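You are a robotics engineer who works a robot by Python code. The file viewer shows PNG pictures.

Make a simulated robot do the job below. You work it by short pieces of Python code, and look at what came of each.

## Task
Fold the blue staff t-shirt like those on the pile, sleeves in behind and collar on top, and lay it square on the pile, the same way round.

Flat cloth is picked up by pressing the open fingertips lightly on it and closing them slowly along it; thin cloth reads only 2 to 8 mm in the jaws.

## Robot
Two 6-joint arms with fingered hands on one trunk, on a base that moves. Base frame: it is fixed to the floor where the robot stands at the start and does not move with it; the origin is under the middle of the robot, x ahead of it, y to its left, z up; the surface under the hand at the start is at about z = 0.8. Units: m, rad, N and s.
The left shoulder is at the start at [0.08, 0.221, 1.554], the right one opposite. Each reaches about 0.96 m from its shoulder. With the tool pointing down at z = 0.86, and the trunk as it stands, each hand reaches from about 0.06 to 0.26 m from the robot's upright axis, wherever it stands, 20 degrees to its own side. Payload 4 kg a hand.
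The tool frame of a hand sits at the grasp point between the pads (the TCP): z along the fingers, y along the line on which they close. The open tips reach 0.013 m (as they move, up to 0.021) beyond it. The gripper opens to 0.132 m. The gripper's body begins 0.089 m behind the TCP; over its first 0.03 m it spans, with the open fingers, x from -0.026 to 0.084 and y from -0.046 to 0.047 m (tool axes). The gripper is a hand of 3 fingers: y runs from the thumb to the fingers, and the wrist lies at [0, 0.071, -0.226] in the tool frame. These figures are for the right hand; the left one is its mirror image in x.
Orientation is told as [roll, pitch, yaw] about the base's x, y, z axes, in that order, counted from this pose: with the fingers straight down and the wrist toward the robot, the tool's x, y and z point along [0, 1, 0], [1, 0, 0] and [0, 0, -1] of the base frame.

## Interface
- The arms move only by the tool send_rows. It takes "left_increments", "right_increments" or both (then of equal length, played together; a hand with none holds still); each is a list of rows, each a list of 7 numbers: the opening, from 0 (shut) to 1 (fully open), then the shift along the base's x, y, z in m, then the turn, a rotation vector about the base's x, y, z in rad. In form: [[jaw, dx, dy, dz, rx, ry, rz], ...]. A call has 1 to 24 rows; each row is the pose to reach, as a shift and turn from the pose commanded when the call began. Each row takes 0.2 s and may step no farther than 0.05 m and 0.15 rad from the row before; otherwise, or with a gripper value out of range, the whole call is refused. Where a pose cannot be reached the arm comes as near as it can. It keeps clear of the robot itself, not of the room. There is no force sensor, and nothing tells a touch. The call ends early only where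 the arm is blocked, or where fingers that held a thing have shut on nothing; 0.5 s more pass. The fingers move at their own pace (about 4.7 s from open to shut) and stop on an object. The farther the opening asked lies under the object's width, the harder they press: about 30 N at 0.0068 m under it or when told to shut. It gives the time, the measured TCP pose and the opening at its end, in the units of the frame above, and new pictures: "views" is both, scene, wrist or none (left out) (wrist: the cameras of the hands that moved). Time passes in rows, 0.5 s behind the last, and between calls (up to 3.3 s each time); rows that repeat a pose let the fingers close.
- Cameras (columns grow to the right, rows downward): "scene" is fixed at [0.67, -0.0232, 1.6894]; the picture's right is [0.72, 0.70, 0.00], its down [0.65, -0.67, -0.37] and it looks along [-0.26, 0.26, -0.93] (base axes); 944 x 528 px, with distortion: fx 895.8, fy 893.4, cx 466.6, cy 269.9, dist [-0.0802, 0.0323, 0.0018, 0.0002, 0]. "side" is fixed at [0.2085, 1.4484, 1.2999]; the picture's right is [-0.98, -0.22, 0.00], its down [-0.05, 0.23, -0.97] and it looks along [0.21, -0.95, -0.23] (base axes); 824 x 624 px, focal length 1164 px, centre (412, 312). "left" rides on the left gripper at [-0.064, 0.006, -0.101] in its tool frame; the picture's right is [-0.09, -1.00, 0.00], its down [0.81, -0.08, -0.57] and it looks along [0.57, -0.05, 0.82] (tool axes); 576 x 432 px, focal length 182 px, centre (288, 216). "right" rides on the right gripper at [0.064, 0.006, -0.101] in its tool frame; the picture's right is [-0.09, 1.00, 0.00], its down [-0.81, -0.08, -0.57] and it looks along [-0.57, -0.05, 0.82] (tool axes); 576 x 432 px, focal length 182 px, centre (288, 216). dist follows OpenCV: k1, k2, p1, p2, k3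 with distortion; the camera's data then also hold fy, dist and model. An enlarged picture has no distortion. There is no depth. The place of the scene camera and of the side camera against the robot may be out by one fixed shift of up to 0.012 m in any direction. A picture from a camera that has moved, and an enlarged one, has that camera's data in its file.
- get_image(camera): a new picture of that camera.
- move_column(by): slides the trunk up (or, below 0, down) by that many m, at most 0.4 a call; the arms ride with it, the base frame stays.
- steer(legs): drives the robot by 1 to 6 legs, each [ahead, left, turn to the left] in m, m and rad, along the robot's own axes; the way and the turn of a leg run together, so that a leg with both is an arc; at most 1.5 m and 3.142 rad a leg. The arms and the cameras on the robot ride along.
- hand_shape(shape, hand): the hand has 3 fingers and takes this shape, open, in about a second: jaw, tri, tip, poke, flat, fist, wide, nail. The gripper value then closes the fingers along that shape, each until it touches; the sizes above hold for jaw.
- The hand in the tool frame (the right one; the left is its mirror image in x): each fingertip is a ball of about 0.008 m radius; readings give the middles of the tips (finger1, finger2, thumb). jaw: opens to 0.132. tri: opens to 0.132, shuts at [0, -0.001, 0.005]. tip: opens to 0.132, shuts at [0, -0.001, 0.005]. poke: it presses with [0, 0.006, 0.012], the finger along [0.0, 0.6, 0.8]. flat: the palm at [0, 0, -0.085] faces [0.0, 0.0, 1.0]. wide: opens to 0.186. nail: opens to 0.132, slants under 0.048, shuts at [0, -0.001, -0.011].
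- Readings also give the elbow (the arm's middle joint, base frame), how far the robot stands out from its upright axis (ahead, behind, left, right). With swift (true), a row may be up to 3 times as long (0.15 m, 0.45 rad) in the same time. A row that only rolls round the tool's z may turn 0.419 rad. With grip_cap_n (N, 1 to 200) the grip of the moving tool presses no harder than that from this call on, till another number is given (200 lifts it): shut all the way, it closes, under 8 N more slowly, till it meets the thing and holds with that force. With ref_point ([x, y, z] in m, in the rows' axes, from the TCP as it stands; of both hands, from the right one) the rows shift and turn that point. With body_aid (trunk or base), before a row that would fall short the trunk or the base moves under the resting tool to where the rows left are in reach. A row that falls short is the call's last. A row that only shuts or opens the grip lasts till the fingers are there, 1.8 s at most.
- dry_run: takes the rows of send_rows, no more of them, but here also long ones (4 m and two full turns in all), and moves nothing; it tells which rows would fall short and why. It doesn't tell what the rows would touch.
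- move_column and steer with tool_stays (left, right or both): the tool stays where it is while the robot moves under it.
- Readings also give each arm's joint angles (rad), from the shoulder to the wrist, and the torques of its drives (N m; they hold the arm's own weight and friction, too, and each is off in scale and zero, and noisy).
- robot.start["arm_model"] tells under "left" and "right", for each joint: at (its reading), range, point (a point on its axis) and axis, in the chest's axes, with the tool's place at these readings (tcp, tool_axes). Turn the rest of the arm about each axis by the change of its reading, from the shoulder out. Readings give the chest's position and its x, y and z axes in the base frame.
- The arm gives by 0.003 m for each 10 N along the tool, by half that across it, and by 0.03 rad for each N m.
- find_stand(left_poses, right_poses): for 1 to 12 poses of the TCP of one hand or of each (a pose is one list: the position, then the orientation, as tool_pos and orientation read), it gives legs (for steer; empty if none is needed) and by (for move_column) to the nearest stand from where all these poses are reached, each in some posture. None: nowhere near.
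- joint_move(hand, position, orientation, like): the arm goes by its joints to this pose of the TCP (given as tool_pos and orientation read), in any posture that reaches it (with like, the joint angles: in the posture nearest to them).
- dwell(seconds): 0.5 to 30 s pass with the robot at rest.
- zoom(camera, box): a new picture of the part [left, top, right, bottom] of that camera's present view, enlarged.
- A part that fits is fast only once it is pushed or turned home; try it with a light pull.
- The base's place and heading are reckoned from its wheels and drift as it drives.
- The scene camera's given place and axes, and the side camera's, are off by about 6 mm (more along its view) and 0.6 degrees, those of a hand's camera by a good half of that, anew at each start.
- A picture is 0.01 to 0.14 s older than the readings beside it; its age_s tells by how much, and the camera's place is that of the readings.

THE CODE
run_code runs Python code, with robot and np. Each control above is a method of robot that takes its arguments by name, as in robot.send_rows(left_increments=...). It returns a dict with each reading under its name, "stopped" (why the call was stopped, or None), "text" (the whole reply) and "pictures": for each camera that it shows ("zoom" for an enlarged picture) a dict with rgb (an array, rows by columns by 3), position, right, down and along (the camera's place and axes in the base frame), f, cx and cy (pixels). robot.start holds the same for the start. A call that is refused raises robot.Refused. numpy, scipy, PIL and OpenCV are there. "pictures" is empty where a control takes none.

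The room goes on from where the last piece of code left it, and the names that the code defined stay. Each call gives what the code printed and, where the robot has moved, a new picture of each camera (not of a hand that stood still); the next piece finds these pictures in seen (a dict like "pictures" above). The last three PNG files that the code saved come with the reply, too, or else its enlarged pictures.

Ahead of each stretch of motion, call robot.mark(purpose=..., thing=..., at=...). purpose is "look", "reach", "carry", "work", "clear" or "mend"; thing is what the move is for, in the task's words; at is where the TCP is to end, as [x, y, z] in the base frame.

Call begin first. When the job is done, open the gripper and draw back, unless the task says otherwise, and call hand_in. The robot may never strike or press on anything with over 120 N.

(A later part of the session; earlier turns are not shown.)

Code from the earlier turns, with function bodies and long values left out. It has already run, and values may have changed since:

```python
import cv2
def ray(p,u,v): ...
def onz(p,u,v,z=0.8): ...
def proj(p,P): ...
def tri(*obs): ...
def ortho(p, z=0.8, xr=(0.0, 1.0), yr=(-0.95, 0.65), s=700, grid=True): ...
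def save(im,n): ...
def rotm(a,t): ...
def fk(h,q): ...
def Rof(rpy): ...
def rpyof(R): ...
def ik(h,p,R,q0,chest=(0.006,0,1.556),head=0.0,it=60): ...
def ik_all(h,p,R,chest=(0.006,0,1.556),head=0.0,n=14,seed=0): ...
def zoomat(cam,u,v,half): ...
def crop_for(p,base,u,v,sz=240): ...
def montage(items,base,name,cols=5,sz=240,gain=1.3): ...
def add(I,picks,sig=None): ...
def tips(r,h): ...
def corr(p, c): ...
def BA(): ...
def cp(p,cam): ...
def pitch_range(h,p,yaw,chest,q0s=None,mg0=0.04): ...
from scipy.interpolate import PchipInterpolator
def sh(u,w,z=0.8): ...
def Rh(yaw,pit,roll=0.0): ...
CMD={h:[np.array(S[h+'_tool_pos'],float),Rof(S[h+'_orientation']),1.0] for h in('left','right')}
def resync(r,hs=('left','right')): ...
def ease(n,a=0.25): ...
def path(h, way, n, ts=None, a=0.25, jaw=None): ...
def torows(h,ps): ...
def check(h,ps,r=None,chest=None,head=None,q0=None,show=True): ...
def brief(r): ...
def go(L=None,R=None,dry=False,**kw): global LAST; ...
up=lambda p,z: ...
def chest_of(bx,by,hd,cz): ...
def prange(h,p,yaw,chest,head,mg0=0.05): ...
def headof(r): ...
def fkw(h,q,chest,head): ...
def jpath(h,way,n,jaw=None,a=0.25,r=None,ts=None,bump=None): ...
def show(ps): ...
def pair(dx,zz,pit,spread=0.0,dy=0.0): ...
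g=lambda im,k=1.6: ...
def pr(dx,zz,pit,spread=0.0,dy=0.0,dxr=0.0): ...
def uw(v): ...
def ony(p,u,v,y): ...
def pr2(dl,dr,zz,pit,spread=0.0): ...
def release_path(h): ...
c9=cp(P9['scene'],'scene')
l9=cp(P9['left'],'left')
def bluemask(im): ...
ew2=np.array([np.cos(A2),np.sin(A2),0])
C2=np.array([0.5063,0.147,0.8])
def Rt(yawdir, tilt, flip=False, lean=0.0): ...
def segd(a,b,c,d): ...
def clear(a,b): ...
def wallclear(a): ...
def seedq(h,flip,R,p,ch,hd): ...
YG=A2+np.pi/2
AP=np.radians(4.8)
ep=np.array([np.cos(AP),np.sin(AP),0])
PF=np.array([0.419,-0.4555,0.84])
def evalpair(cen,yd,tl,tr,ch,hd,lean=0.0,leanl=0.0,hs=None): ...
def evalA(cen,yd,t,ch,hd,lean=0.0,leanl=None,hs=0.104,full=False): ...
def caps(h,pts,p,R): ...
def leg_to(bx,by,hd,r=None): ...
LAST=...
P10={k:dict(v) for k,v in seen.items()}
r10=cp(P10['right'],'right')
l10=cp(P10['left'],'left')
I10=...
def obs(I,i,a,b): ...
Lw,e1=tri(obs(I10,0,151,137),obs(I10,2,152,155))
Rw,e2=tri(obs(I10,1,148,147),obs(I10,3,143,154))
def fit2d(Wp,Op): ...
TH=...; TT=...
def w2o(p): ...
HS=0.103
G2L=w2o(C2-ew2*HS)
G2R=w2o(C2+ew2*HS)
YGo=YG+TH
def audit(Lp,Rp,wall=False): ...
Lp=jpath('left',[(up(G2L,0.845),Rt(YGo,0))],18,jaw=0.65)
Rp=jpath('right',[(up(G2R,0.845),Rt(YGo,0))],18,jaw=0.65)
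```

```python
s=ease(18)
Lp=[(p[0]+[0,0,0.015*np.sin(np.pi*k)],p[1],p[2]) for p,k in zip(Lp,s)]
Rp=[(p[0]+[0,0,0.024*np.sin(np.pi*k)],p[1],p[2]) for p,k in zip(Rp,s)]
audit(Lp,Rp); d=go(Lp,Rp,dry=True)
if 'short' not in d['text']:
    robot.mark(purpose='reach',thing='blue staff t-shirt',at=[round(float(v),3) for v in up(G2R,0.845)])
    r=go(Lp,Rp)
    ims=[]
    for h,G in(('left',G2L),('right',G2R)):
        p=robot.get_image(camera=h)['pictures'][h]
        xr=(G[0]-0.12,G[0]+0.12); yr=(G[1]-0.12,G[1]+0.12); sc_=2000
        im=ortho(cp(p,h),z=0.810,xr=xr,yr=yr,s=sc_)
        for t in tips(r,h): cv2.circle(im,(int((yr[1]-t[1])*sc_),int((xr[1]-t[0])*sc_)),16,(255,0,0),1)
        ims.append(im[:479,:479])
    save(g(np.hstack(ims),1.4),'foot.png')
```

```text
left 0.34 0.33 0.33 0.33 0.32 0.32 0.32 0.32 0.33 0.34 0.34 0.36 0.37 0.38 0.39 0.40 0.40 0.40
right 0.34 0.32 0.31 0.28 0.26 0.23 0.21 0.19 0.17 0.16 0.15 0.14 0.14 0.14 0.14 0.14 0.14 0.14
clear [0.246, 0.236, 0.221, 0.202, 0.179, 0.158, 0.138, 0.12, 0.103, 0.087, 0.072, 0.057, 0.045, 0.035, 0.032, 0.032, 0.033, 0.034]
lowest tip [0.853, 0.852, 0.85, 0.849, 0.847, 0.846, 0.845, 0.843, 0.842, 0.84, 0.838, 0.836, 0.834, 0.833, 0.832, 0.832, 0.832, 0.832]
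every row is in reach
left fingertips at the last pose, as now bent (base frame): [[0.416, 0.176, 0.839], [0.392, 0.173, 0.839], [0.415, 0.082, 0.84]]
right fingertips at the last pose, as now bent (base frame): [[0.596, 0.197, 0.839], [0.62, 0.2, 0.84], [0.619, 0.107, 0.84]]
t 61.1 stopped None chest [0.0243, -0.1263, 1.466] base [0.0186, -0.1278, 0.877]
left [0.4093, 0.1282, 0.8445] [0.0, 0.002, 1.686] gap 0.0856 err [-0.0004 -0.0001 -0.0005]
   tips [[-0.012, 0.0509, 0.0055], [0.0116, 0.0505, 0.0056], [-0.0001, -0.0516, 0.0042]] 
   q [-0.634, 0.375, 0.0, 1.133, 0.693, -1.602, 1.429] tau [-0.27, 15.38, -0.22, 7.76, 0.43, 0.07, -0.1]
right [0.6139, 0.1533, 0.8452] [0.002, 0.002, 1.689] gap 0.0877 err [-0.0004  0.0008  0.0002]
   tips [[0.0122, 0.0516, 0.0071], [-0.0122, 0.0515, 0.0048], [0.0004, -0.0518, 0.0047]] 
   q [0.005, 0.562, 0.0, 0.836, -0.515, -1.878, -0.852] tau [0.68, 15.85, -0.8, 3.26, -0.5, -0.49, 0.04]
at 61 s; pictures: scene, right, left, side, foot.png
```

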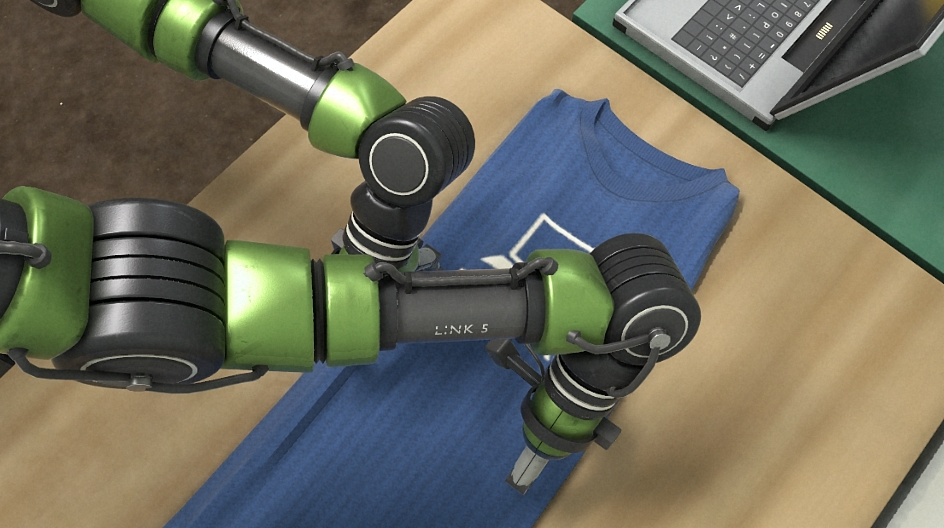

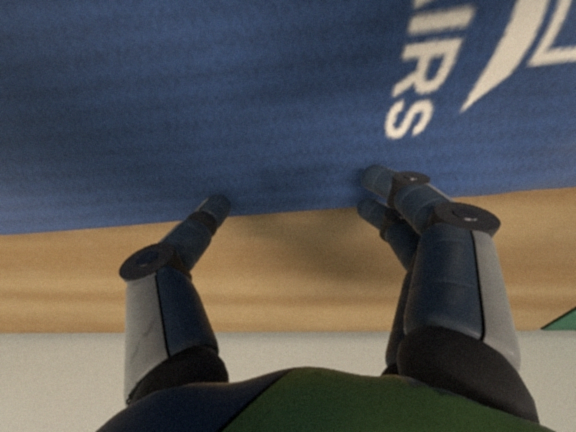

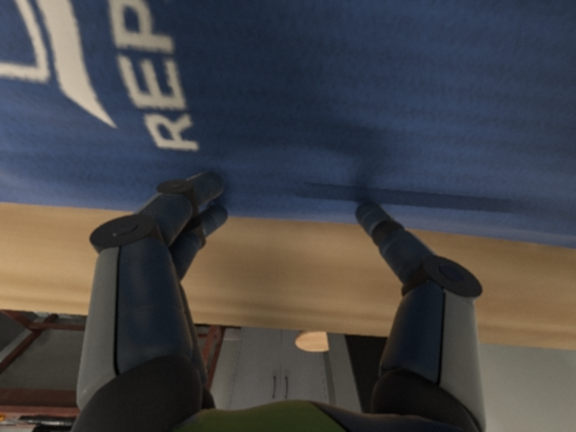

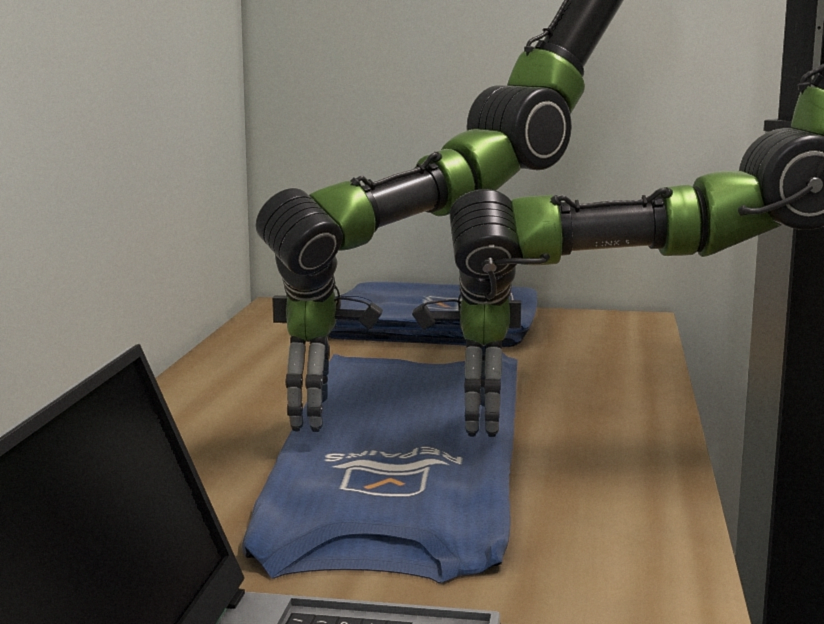

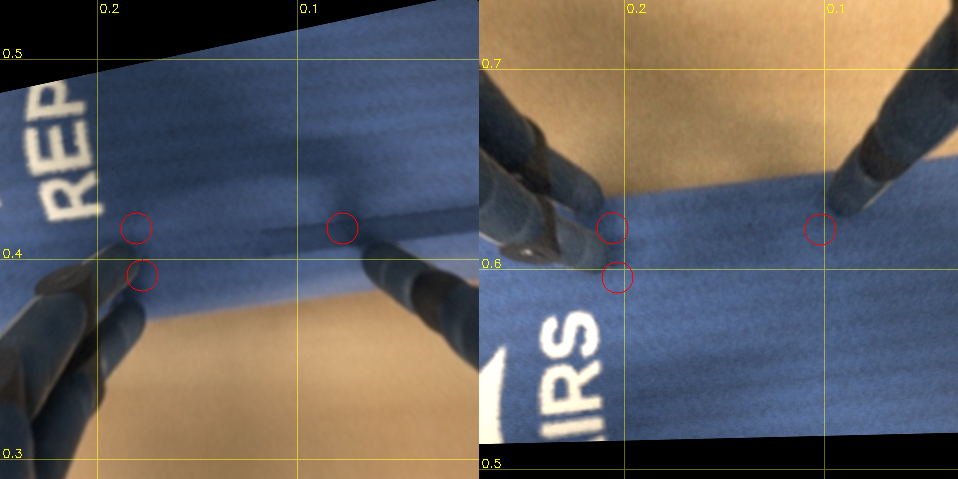

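```python
robot.mark(purpose='reach',thing='blue staff t-shirt',at=[round(float(v),3) for v in up(G2R,0.818)])
G2R=G2R-ew2*0.001
Lp=path('left',[(up(G2L,0.8185),Rt(YGo,0))],7); Rp=path('right',[(up(G2R,0.818),Rt(YGo,0))],7)
d=go(Lp,Rp,dry=True)
if 'short' not in d['text']:
    r=go(Lp,Rp)
    c=robot.zoom(camera='side',box=[270,370,530,480])
```

```text
every row is in reach
left fingertips at the last pose, as now bent (base frame): [[0.415, 0.181, 0.812], [0.392, 0.177, 0.812], [0.415, 0.077, 0.814]]
right fingertips at the last pose, as now bent (base frame): [[0.595, 0.202, 0.812], [0.619, 0.205, 0.813], [0.619, 0.101, 0.813]]
t 63.1 stopped None chest [0.0239, -0.1267, 1.4661] base [0.0185, -0.1278, 0.877]
left [0.4092, 0.1287, 0.8184] [0.0, 0.0, 1.686] gap 0.0853 err [-0.0005  0.0004 -0.0001]
   tips [[-0.012, 0.0513, 0.0045], [0.012, 0.0508, 0.0057], [-0.0001, -0.0516, 0.0042]] 
   q [-0.634, 0.396, 0.0, 1.023, 0.691, -1.534, 1.374] tau [-0.84, 15.7, 0.05, 6.62, 0.39, 0.17, -0.09]
right [0.6126, 0.1535, 0.8191] [0.0, 0.0, 1.688] gap 0.0866 err [-0.0007  0.0011  0.0011]
   tips [[0.0121, 0.0508, 0.005], [-0.0124, 0.0508, 0.0052], [-0.0004, -0.0505, 0.0053]] 
   q [0.003, 0.602, 0.0, 0.686, -0.499, -1.778, -0.794] tau [1.03, 15.14, -0.9, 2.47, -0.34, -0.55, -0.11]
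at 63 s; pictures: scene, right, left, side, 138_zoom.png
```

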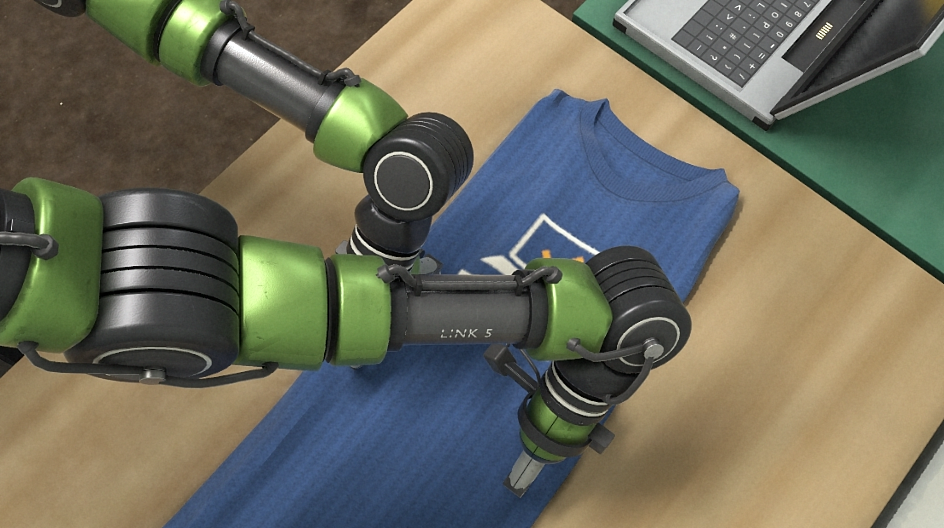

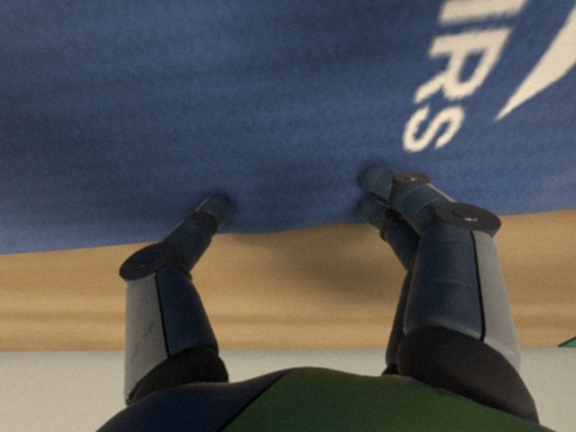

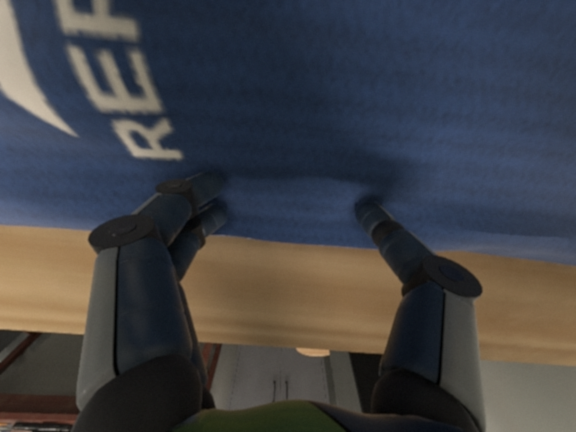

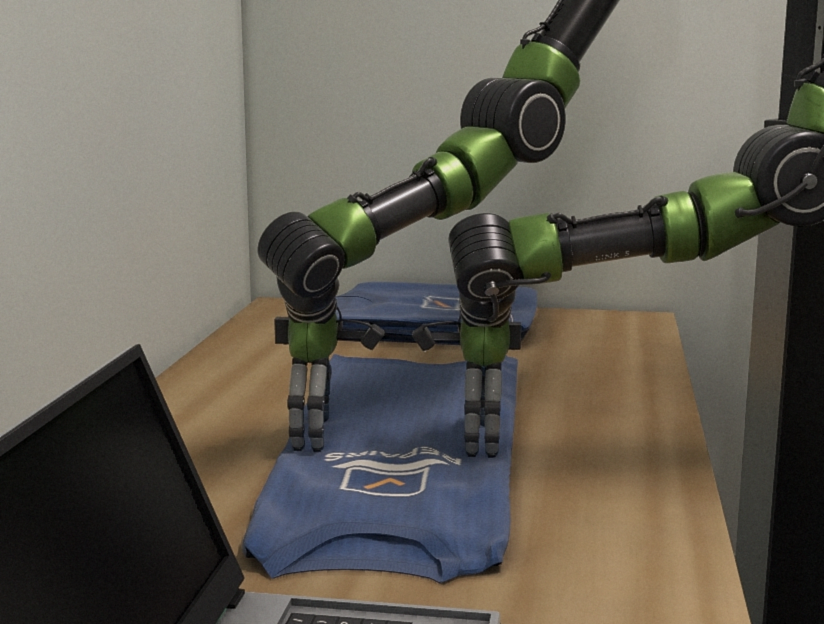

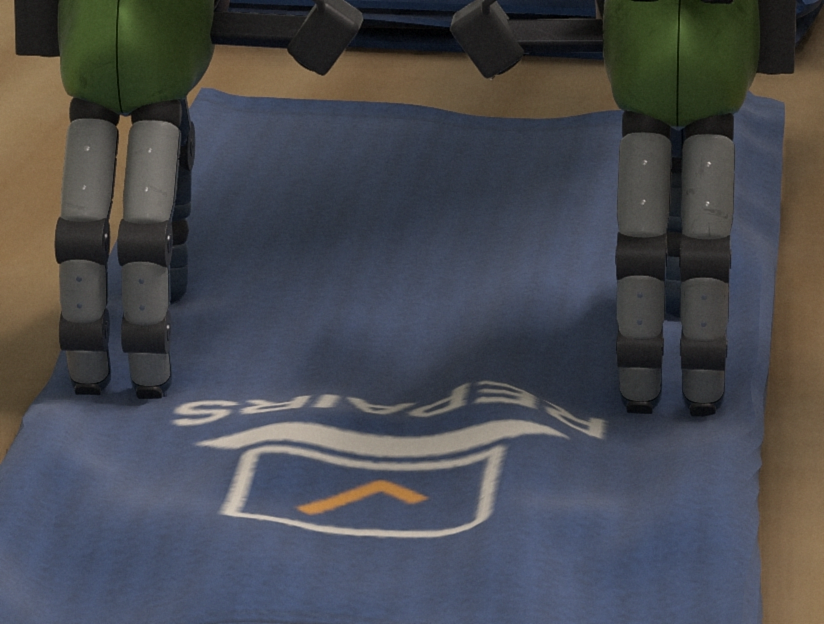

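```python
robot.mark(purpose='work',thing='blue staff t-shirt',at=[round(float(v),3) for v in up(G2R,0.817)])
jw=np.r_[0.65,np.linspace(0.65,0,19)[1:],0,0]
Lp=[(CMD['left'][0]-[0,0,0.0018],CMD['left'][1],float(j)) for j in jw]
Rp=[(CMD['right'][0]-[0,0,0.0012],CMD['right'][1],float(j)) for j in jw]
r=go(Lp,Rp)
a=robot.zoom(camera='left',box=[170,100,410,280]); b=robot.zoom(camera='right',box=[170,100,410,280]); c=robot.zoom(camera='side',box=[250,350,550,560])
```

```text
t 74.9 stopped None chest [0.0241, -0.1264, 1.466] base [0.0186, -0.1278, 0.877]
left [0.4092, 0.1289, 0.8169] [0.0, 0.002, 1.686] gap 0.0165 err [-0.0005  0.0006  0.0002]
   tips [[-0.0116, 0.0124, 0.0039], [0.012, 0.0118, 0.0035], [-0.001, -0.0123, 0.001]] 
   q [-0.634, 0.396, 0.0, 1.018, 0.693, -1.531, 1.37] tau [-0.87, 15.19, 0.04, 6.85, 0.43, 0.01, -0.02]
right [0.6125, 0.1528, 0.8176] [0.002, -0.002, 1.688] gap 0.0158 err [-0.0008  0.0004  0.0008]
   tips [[0.0122, 0.0111, 0.0025], [-0.0124, 0.0118, 0.0036], [0.0, -0.0103, 0.0007]] 
   q [0.003, 0.602, 0.0, 0.682, -0.497, -1.775, -0.794] tau [0.99, 15.58, -0.36, 2.68, -0.55, -0.45, 0.02]
at 75 s; pictures: scene, right, left, side, 141_zoom.png, 142_zoom.png, 143_zoom.png
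```

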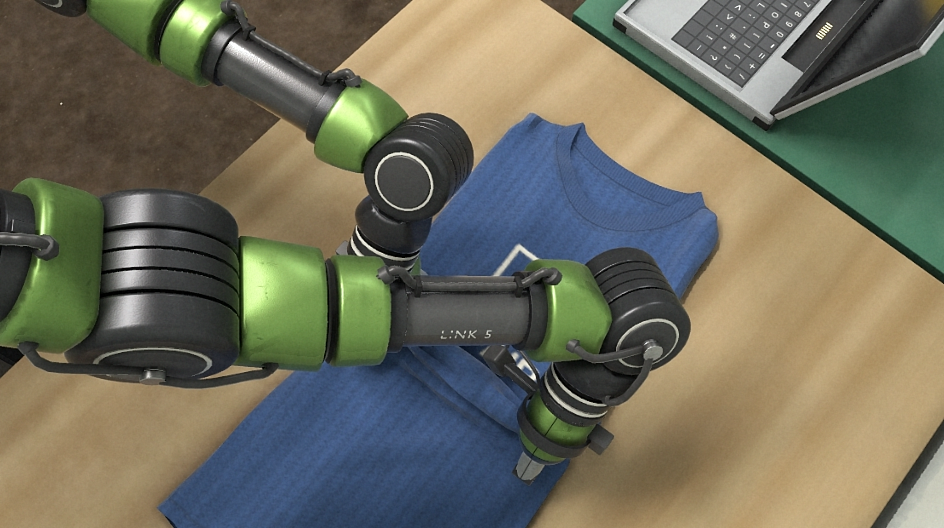

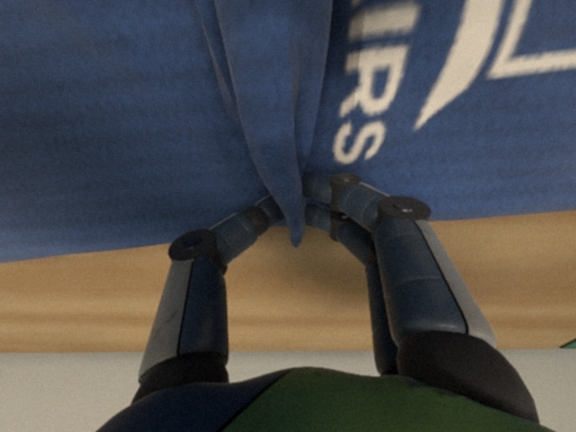

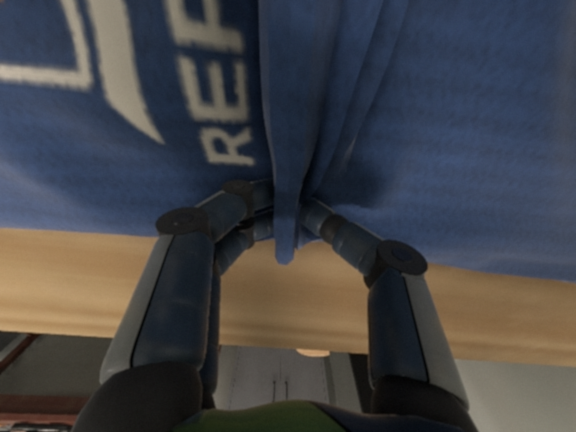

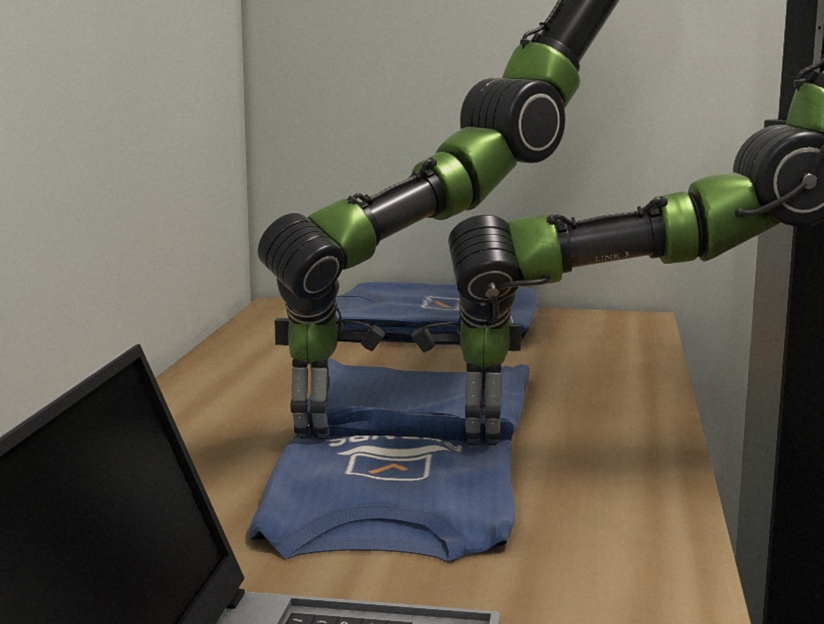

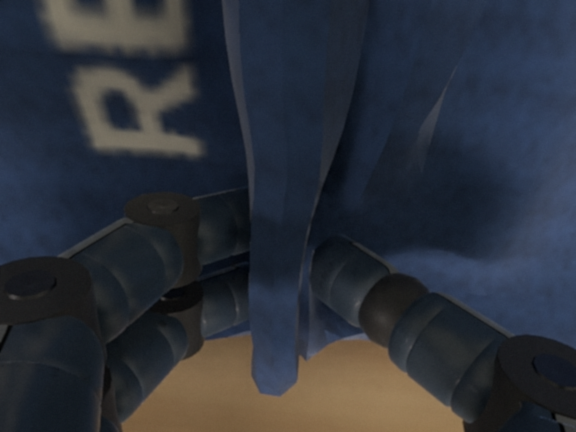

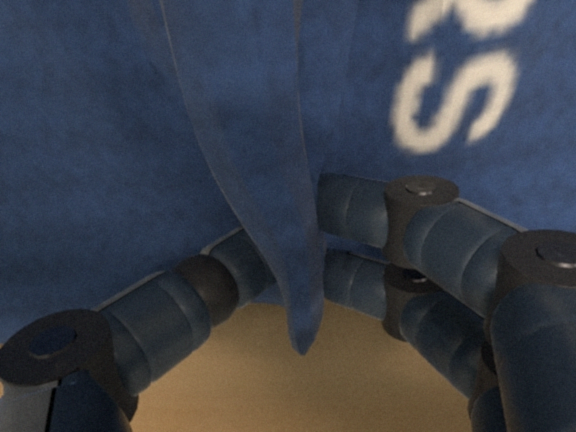

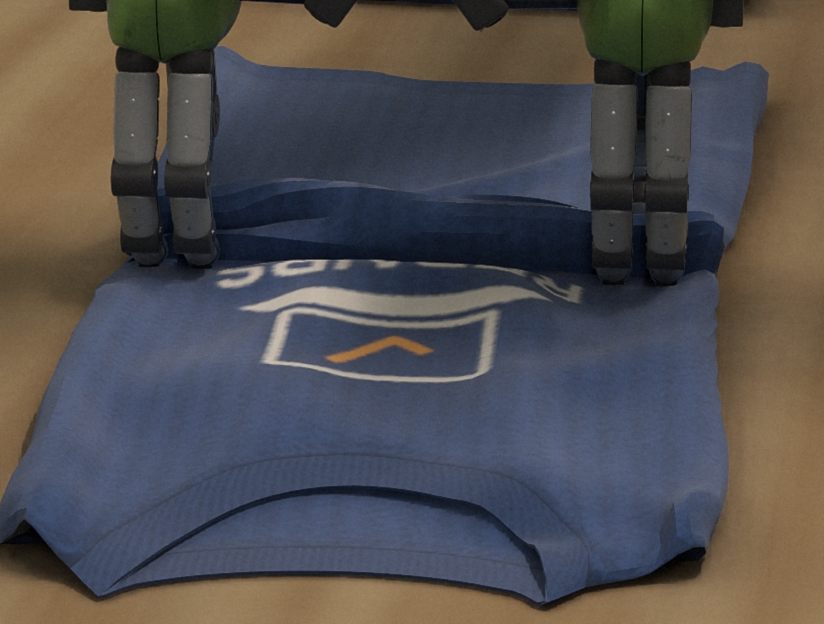

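```python
robot.mark(purpose='carry',thing='blue staff t-shirt',at=[round(float(v),3) for v in up(G2R,0.937)])
r=robot.move_column(by=0.12); LAST=r; resync(r); brief(r)
a=robot.zoom(camera='side',box=[230,280,590,550])
```

```text
t 77.1 stopped None chest [0.025, -0.1259, 1.5853] base [0.0185, -0.1278, 0.877]
left [0.4098, 0.1291, 0.9357] [0.0, 0.002, 1.686] gap 0.0163 err [0. 0. 0.]
   tips [[-0.0116, 0.0124, 0.0039], [0.012, 0.0118, 0.0035], [-0.001, -0.0123, 0.001]] 
   q [-0.634, 0.396, 0.0, 1.018, 0.693, -1.529, 1.37] tau [-0.63, 15.88, -0.02, 7.33, 0.47, -0.08, 0.0]
right [0.6133, 0.1537, 0.9364] [0.002, 0.0, 1.688] gap 0.0158 err [0. 0. 0.]
   tips [[0.0123, 0.0099, 0.004], [-0.0124, 0.0118, 0.0036], [0.0, -0.0103, 0.0007]] 
   q [0.003, 0.604, 0.0, 0.677, -0.497, -1.773, -0.792] tau [1.46, 15.62, -0.59, 3.2, -0.7, -0.61, -0.01]
at 77 s; pictures: scene, right, left, side, 146_zoom.png
```

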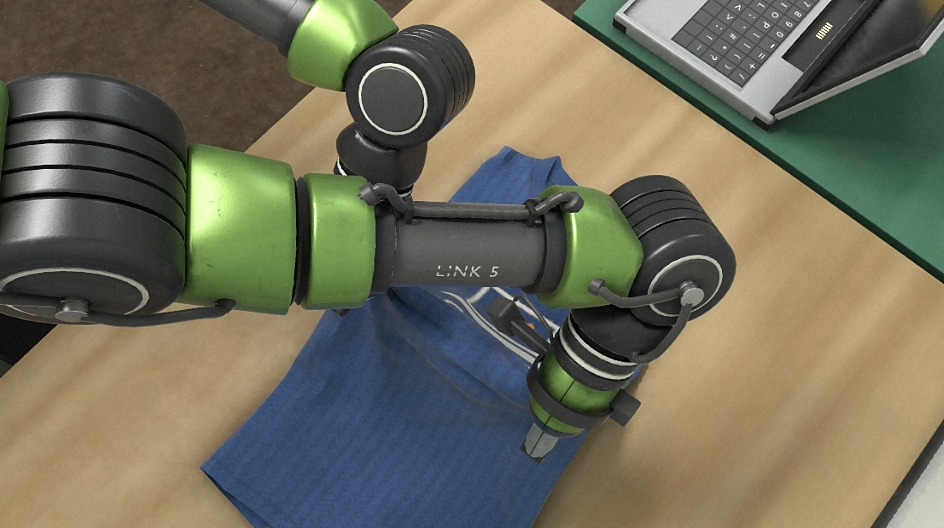

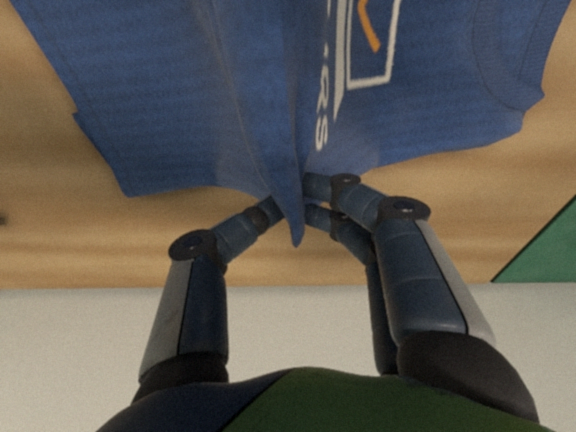

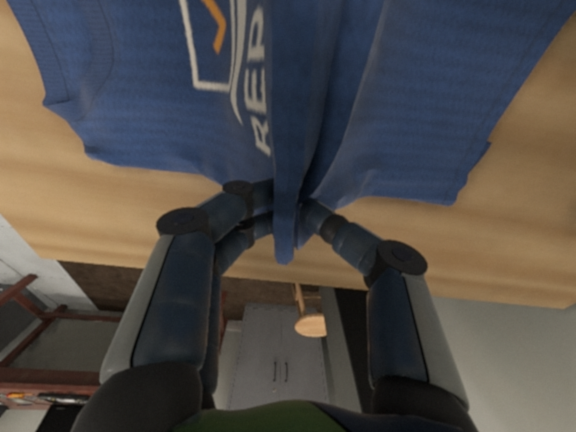

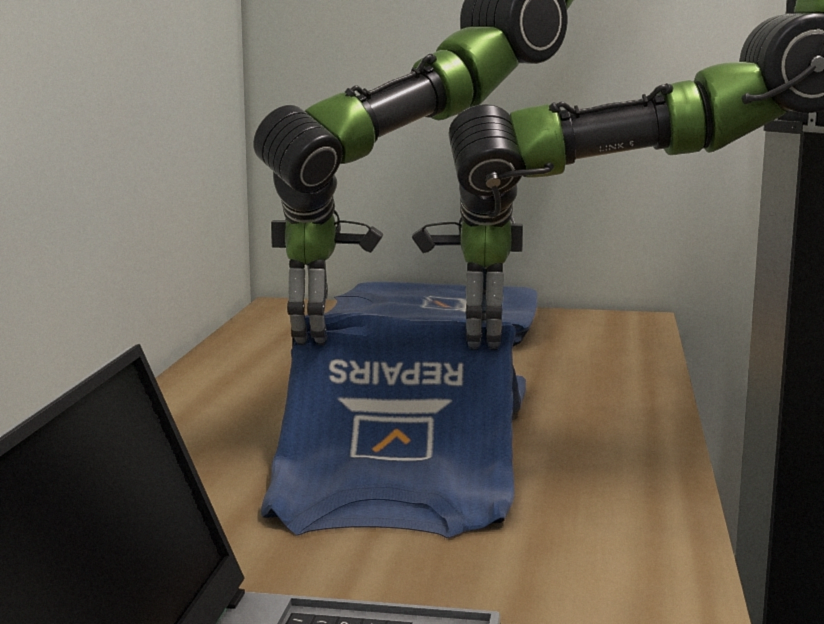

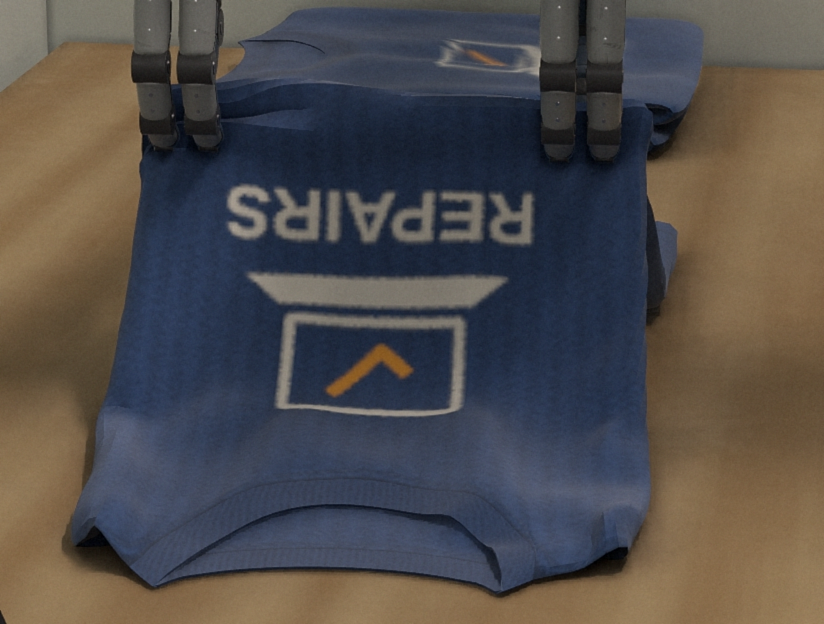

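```python
CM=(CMD['left'][0]+CMD['right'][0])/2; dv=CMD['right'][0]-CMD['left'][0]; HS=np.linalg.norm(dv[:2])/2; YP=np.arctan2(dv[1],dv[0])+np.pi/2
print(CM,HS,YP,YGo)
def pairpose(cen,yd,t,lean=0.0,hs=None):
    hs=HS if hs is None else hs
    right=np.array([np.sin(yd),-np.cos(yd),0]); R=Rt(yd,t,False,lean)
    return ((cen-right*hs,R),(cen+right*hs,R))
def pairpath(st0,way,n,ts=None,a=0.25):
    # states: x,y,z,yaw,tilt,lean,hs
    X=np.array([st0]+way,float)
    if ts is None:
        D=np.diff(X,axis=0); d=np.linalg.norm(D[:,:3],axis=1)+0.1*np.linalg.norm(D[:,3:6],axis=1)+1e-6; ts=np.r_[0,np.cumsum(d)]/d.sum()
    Y=PchipInterpolator(ts,X)(np.clip(ease(n,a),0,1)); L=[];R=[]
    for y in Y:
        l,r_=pairpose(y[:3],y[3],y[4],y[5],y[6]); L.append((*l,CMD['left'][2])); R.append((*r_,CMD['right'][2]))
    return L,R
fw=np.array([0.95,0.3,0]); ST=[*CM,YP,0,0,HS]
way=[[*up(CM+fw*f,zz),YP-dy,t,0,HS+0.0015] for f,zz,dy,t in[(0.005,1.0,0.02,-0.3),(0.02,1.07,0.1,-0.62),(0.055,1.14,0.32,-0.9),(0.10,1.205,0.6,-1.1)]]
Lp,Rp=pairpath(ST,way,22); audit(Lp,Rp); d=go(Lp,Rp,dry=True)
if 'short' not in d['text']:
    robot.mark(purpose='carry',thing='blue staff t-shirt',at=[round(float(v),3) for v in Rp[-1][0]])
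    r=go(Lp,Rp); ST=way[-1]
```

```text
[0.51155 0.1414  0.93605] 0.10249074348447276 1.6910971259575507 1.688458993905273
left 0.47 0.46 0.45 0.43 0.40 0.37 0.33 0.29 0.25 0.22 0.19 0.17 0.15 0.15 0.15 0.15 0.17 0.18 0.20 0.21 0.22 0.23
right 0.24 0.22 0.19 0.17 0.15 0.14 0.12 0.12 0.11 0.11 0.11 0.11 0.12 0.13 0.14 0.16 0.17 0.19 0.20 0.21 0.21 0.22
clear [0.033, 0.033, 0.034, 0.035, 0.031, 0.027, 0.023, 0.02, 0.019, 0.019, 0.02, 0.023, 0.028, 0.033, 0.036, 0.036, 0.036, 0.036, 0.036, 0.036, 0.036, 0.036]
lowest tip [0.925, 0.93, 0.938, 0.949, 0.963, 0.98, 0.996, 1.013, 1.03, 1.047, 1.063, 1.078, 1.094, 1.109, 1.124, 1.139, 1.154, 1.166, 1.175, 1.182, 1.186, 1.188]
every row is in reach
left fingertips at the last pose, as now bent (base frame): [[0.529, 0.222, 1.215], [0.507, 0.233, 1.214], [0.512, 0.215, 1.194]]
right fingertips at the last pose, as now bent (base frame): [[0.691, 0.135, 1.213], [0.712, 0.124, 1.214], [0.697, 0.12, 1.196]]
t 82.7 stopped None chest [0.0249, -0.1274, 1.5852] base [0.0186, -0.1278, 0.877]
left [0.5143, 0.2191, 1.2054] [0.004, -1.101, 1.093] gap 0.0151 err [ 0.     -0.0003  0.0004]
   tips [[-0.0114, 0.0139, 0.0054], [0.0117, 0.0141, 0.0053], [-0.0003, -0.0089, -0.0005]] 
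   q [-0.89, 0.469, 0.0, 1.518, -0.37, -1.784, 0.991] tau [-0.93, 17.94, 0.32, 7.85, -0.76, 0.4, -0.02]
right [0.699, 0.1225, 1.2057] [-0.005, -1.105, 1.094] gap 0.0147 err [ 0.0002 -0.0009  0.0007]
   tips [[0.0124, 0.0106, 0.0025], [-0.0125, 0.0126, 0.0042], [0.0003, -0.0089, 0.0007]] 
   q [0.431, 0.183, 0.0, 1.946, 0.243, -1.787, -0.552] tau [1.11, 11.02, -0.67, 4.07, 0.14, 0.33, 0.07]
at 83 s; pictures: scene, right, left, side
```

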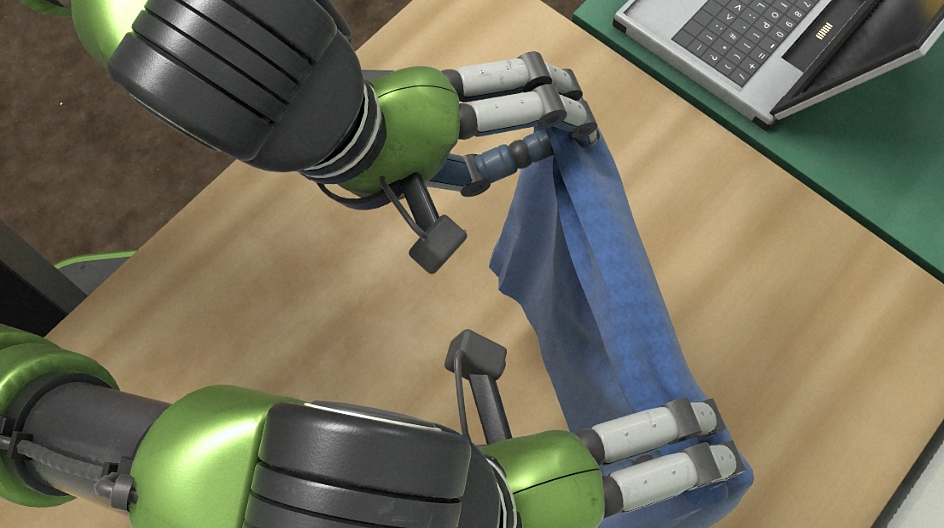

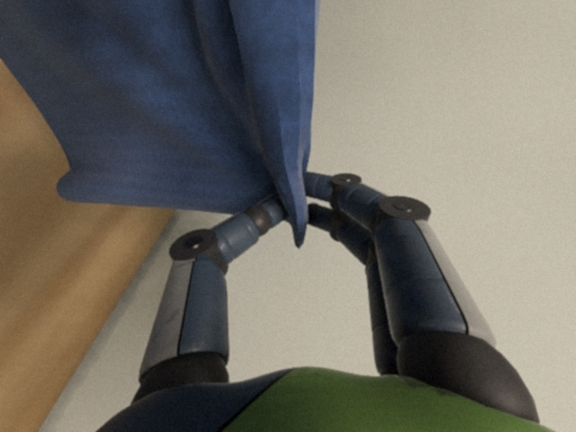

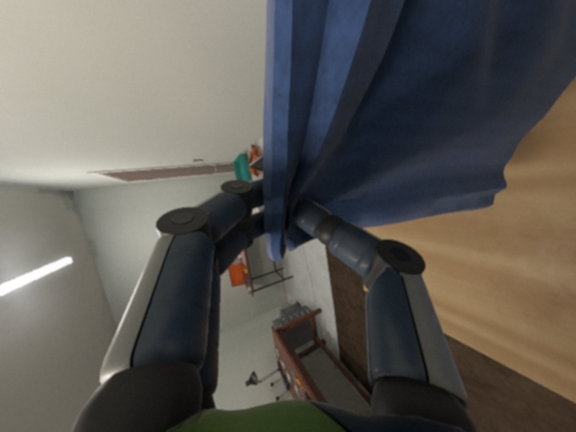

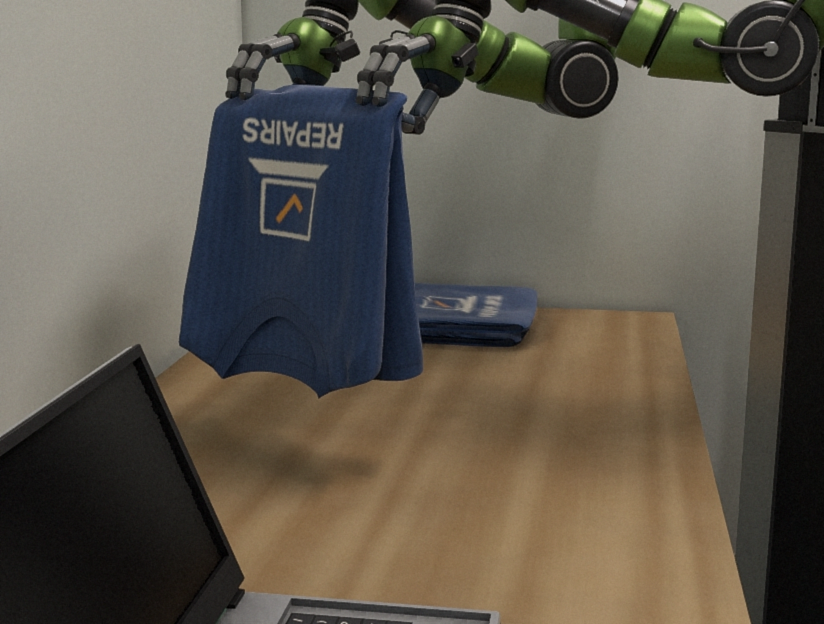

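```python
P11={k:dict(v) for k,v in seen.items()}
s11=cp(P11['side'],'side'); c11=cp(P11['scene'],'scene')
def o2w(p): return rotm([0,0,1],-TH)@(np.asarray(p,float)-TT)
def cw(p,cam):
    q=cp(p,cam)
    if cam in('left','right'):
        Rm=rotm([0,0,1],-TH); q['position']=o2w(q['position'])
        for k in('right','down','along'): q[k]=Rm@q[k]
    return q
l11=cw(P11['left'],'left'); r11=cw(P11['right'],'right')
cen=o2w(ST[:3]); yd=ST[3]-TH; f_=np.array([np.cos(yd),np.sin(yd),0]); rt=np.array([np.sin(yd),-np.cos(yd),0])
rel=lambda v:(round(float((v-cen)@f_),3),round(float((v-cen)@rt),3),round(float(v[2]-cen[2]),3))
X,e=tri((s11,423,373),(c11,490,264),(l11,494,200)); print('hem left corner',X.round(3),e,rel(X))
a=robot.zoom(camera='side',box=[140,60,500,420])['pictures']['zoom']; save(g(a['rgb'],1.7),'a.png')
b=robot.zoom(camera='scene',box=[440,110,780,528])['pictures']['zoom']; save(g(b['rgb'],1.3),'b.png')
for n,uv,lat in[('neckL',(319,398),-0.077),('neckR',(224,378),0.077),('shL',(380,378),-0.13),('shR',(180,343),0.125)]:
    o,d=ray(s11,*uv); t=(lat-(o-cen)@rt)/(d@rt); t2=(0.04-(o-cen)@f_)/(d@f_); print(n,rel(o+t*d),rel(o+t2*d))
```

```text
hem left corner [0.464 0.219 0.913] [0.0023, 0.0026, 0.0043] (-0.026, -0.14, -0.292)
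neckL (0.074, -0.077, -0.309) (0.04, -0.044, -0.324)
neckR (0.075, 0.077, -0.316) (0.04, 0.117, -0.332)
shL (0.032, -0.13, -0.286) (0.04, -0.137, -0.283)
shR (0.099, 0.125, -0.276) (0.04, 0.198, -0.302)
at 83 s; pictures: a.png, b.png
```

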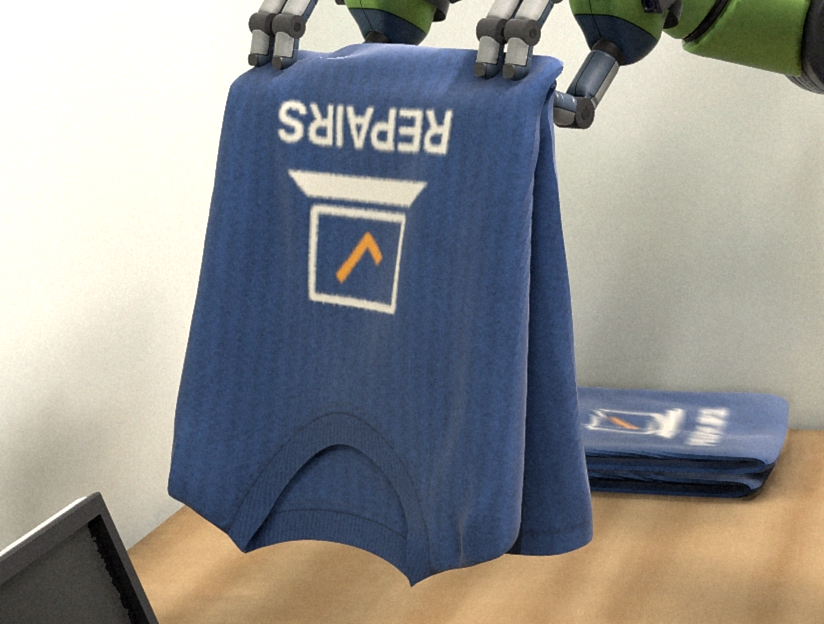

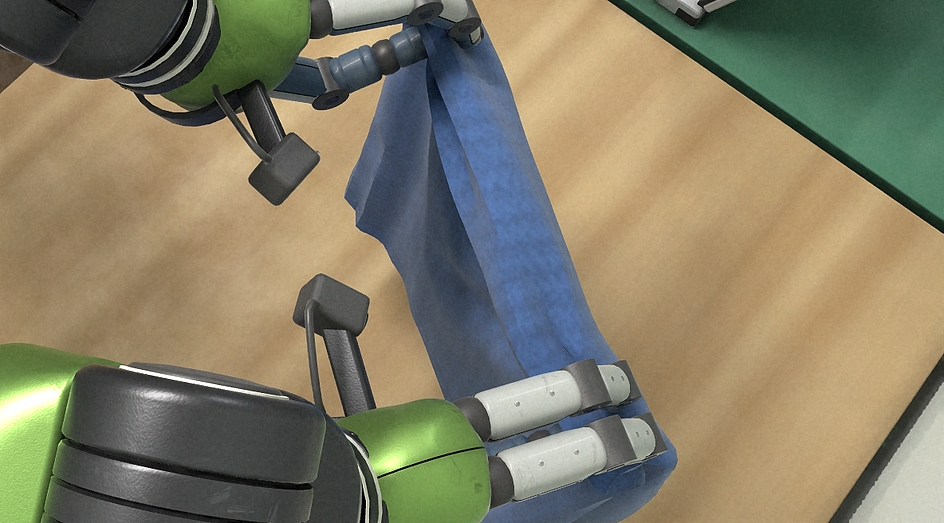

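```python
bx0,by0,h0=LAST['robot x, y, heading']; B0=np.array([bx0,by0,0])
QL=check('left',[tuple(CMD['left'])],show=False)[0]; QR=check('right',[tuple(CMD['right'])],show=False)[0]
cR=caps('right',QR[1],CMD['right'][0],CMD['right'][1])
def moved(P,b,h): return rotm([0,0,1],h-h0)@(P-B0)+np.array([b[0],b[1],0])
for (bx,by,hd) in [(0.06,-0.10,-2),(0.05,-0.13,0),(0.06,-0.16,3),(0.04,-0.07,-6),(0.07,-0.13,0)]:
    H=np.radians(hd); ch=chest_of(bx,by,H,1.586)
    cc=[(moved(a,(bx,by),H),moved(b,(bx,by),H),rr) for a,b,rr in cR]
    print((bx,by,hd),'pair',moved(np.array(ST[:3]),(bx,by),H).round(3),'wall',round(wallclear(cc),3))
    print('    ',[evalA(up(PF+ep*d,zz),AP,t,ch,H,lean=0.15) for d,zz,t in[(0.37,1.17,-1.05),(0.2,1.02,-0.85),(0.045,0.865,-0.65),(-0.03,0.93,-0.8)]])
```

```text
(0.06, -0.1, -2) pair [ 0.657 -0.382  1.205] wall 0.058
     [(0.64, 0.46, 0.04, 0.057), (0.64, 0.49, 0.04, 0.054), (0.64, 0.72, 0.04, 0.05), (0.59, 0.7, 0.01, 0.047)]
(0.05, -0.13, 0) pair [ 0.656 -0.391  1.205] wall 0.044
     [(0.63, 0.45, 0.04, 0.057), (0.63, 0.49, 0.04, 0.054), (0.76, 0.71, 0.04, 0.05), (0.61, 0.71, 0.022, 0.047)]
(0.06, -0.16, 3) pair [ 0.679 -0.389  1.205] wall 0.037
     [(0.59, 0.41, 0.04, 0.057), (0.6, 0.47, 0.04, 0.054), (0.81, 0.72, 0.04, 0.05), (0.58, 0.72, 0.023, 0.047)]
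(0.04, -0.07, -6) pair [ 0.615 -0.393  1.205] wall 0.06
     [(0.71, 0.54, 0.04, 0.057), (0.69, 0.53, 0.04, 0.054), (0.36, 0.73, 0.04, 0.05), (0.66, 0.68, 0.017, 0.047)]
(0.07, -0.13, 0) pair [ 0.676 -0.391  1.205] wall 0.043
     [(0.58, 0.42, 0.04, 0.057), (0.6, 0.48, 0.04, 0.054), (0.79, 0.72, 0.04, 0.05), (0.57, 0.72, 0.013, 0.047)]
at 83 s; pictures: none, as the robot has not moved
```

```python
leg=leg_to(0.05,-0.11,np.radians(1.0)); print(leg)
robot.mark(purpose='carry',thing='blue staff t-shirt',at=[0.68,-0.46,1.205])
r=robot.steer(legs=[leg]); LAST=r; resync(r); brief(r)
```

```text
[0.03714260574426027, 0.002547623096267918, -0.8595467074800567]
t 85.5 stopped None chest [0.0564, -0.1146, 1.5853] base [0.0532, -0.112, 0.019]
left [0.6378, -0.2601, 1.2056] [0.005, -1.103, 0.23] gap 0.0147 err [0. 0. 0.]
   tips [[-0.0114, 0.0139, 0.0054], [0.0117, 0.0141, 0.0053], [-0.0003, -0.0089, -0.0005]] 
   q [-0.89, 0.468, 0.0, 1.52, -0.37, -1.784, 0.993] tau [0.38, 17.71, 0.03, 7.53, -0.64, 0.49, -0.1]
right [0.6847, -0.4627, 1.2055] [-0.003, -1.105, 0.232] gap 0.0145 err [0. 0. 0.]
   tips [[0.0124, 0.0106, 0.0025], [-0.0125, 0.0126, 0.0042], [0.0003, -0.0089, 0.0007]] 
   q [0.429, 0.182, 0.0, 1.946, 0.244, -1.785, -0.552] tau [0.51, 11.24, -0.99, 3.83, 0.09, 0.38, 0.19]
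at 86 s; pictures: scene, right, left, side
```

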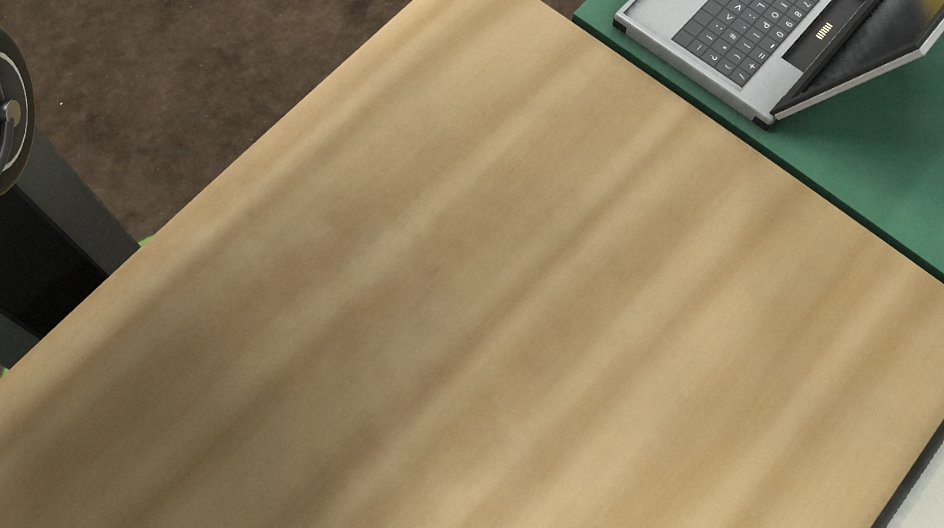

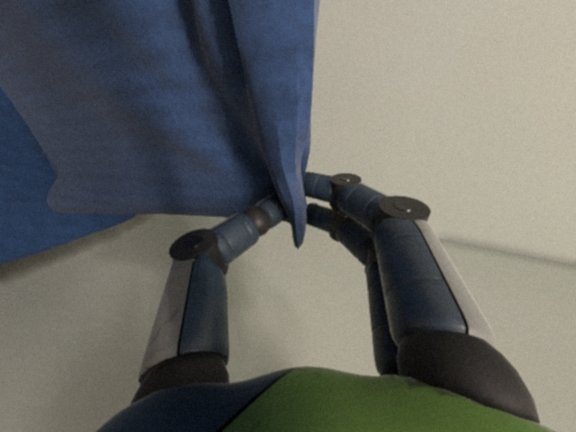

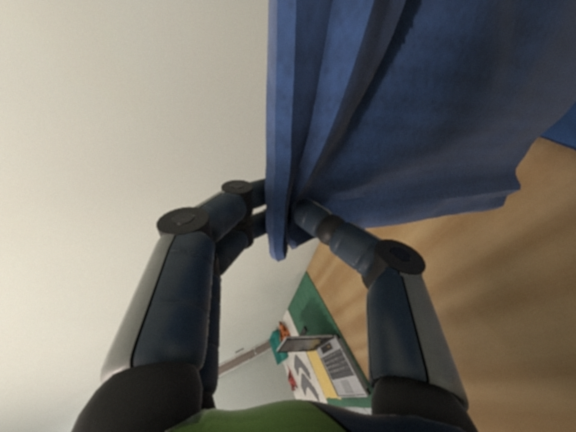

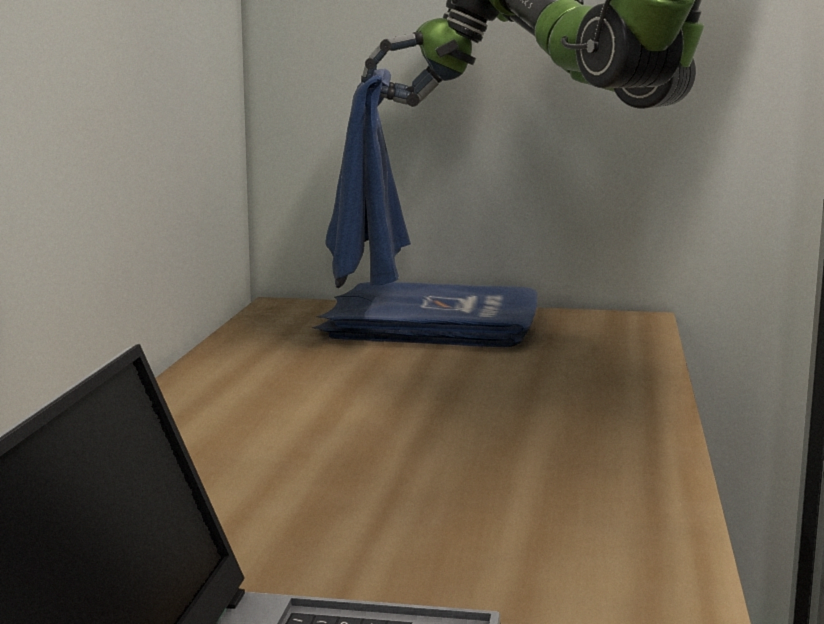

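```python
P12={k:dict(v) for k,v in seen.items()}
PILE=np.array([[0.7239,-0.2903,0.8371],[0.7651,-0.3535,0.8222],[0.7784,-0.5049,0.8208],[0.7471,-0.5634,0.8358],[0.4286,-0.5909,0.8326],[0.409,-0.318,0.835]])
TAB=np.array([[0.9452,-0.5645,0.8],[0.1806,-0.6052,0.8],[0.1143,0.544,0.8],[0.884,0.585,0.8]])
def overlay(p,gain=1.6):
    im=g(p['rgb'],gain).copy()
    for poly,col in((PILE,(255,0,0)),(TAB,(0,255,0))):
        for i in range(len(poly)):
            pts=proj(p,np.linspace(poly[i],poly[(i+1)%len(poly)],40))
            for u,v in pts:
                if 0<=u<im.shape[1] and 0<=v<im.shape[0]: cv2.circle(im,(int(round(u)),int(round(v))),1,col,-1)
    return im
zl=robot.zoom(camera='left',box=[400,80,576,300])['pictures']['zoom']; zr_=robot.zoom(camera='right',box=[0,80,240,290])['pictures']['zoom']
zl2=robot.zoom(camera='left',box=[260,230,440,410])['pictures']['zoom']
save(np.hstack([overlay(cw(zl,'left')),overlay(cw(zr_,'right'))]),'a.png')
zs_=robot.zoom(camera='side',box=[270,20,570,360])['pictures']['zoom']
im=overlay(cp(zs_,'side'),1.7)
for h in('left','right'):
    for t in tips(LAST,h): u,v=proj(cp(zs_,'side'),o2w(t)); cv2.circle(im,(int(u),int(v)),3,(255,255,0),1)
save(im,'b.png')
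save(overlay(cw(zl2,'left')),'c.png')
```

```text
at 87 s; pictures: a.png, b.png, c.png
```

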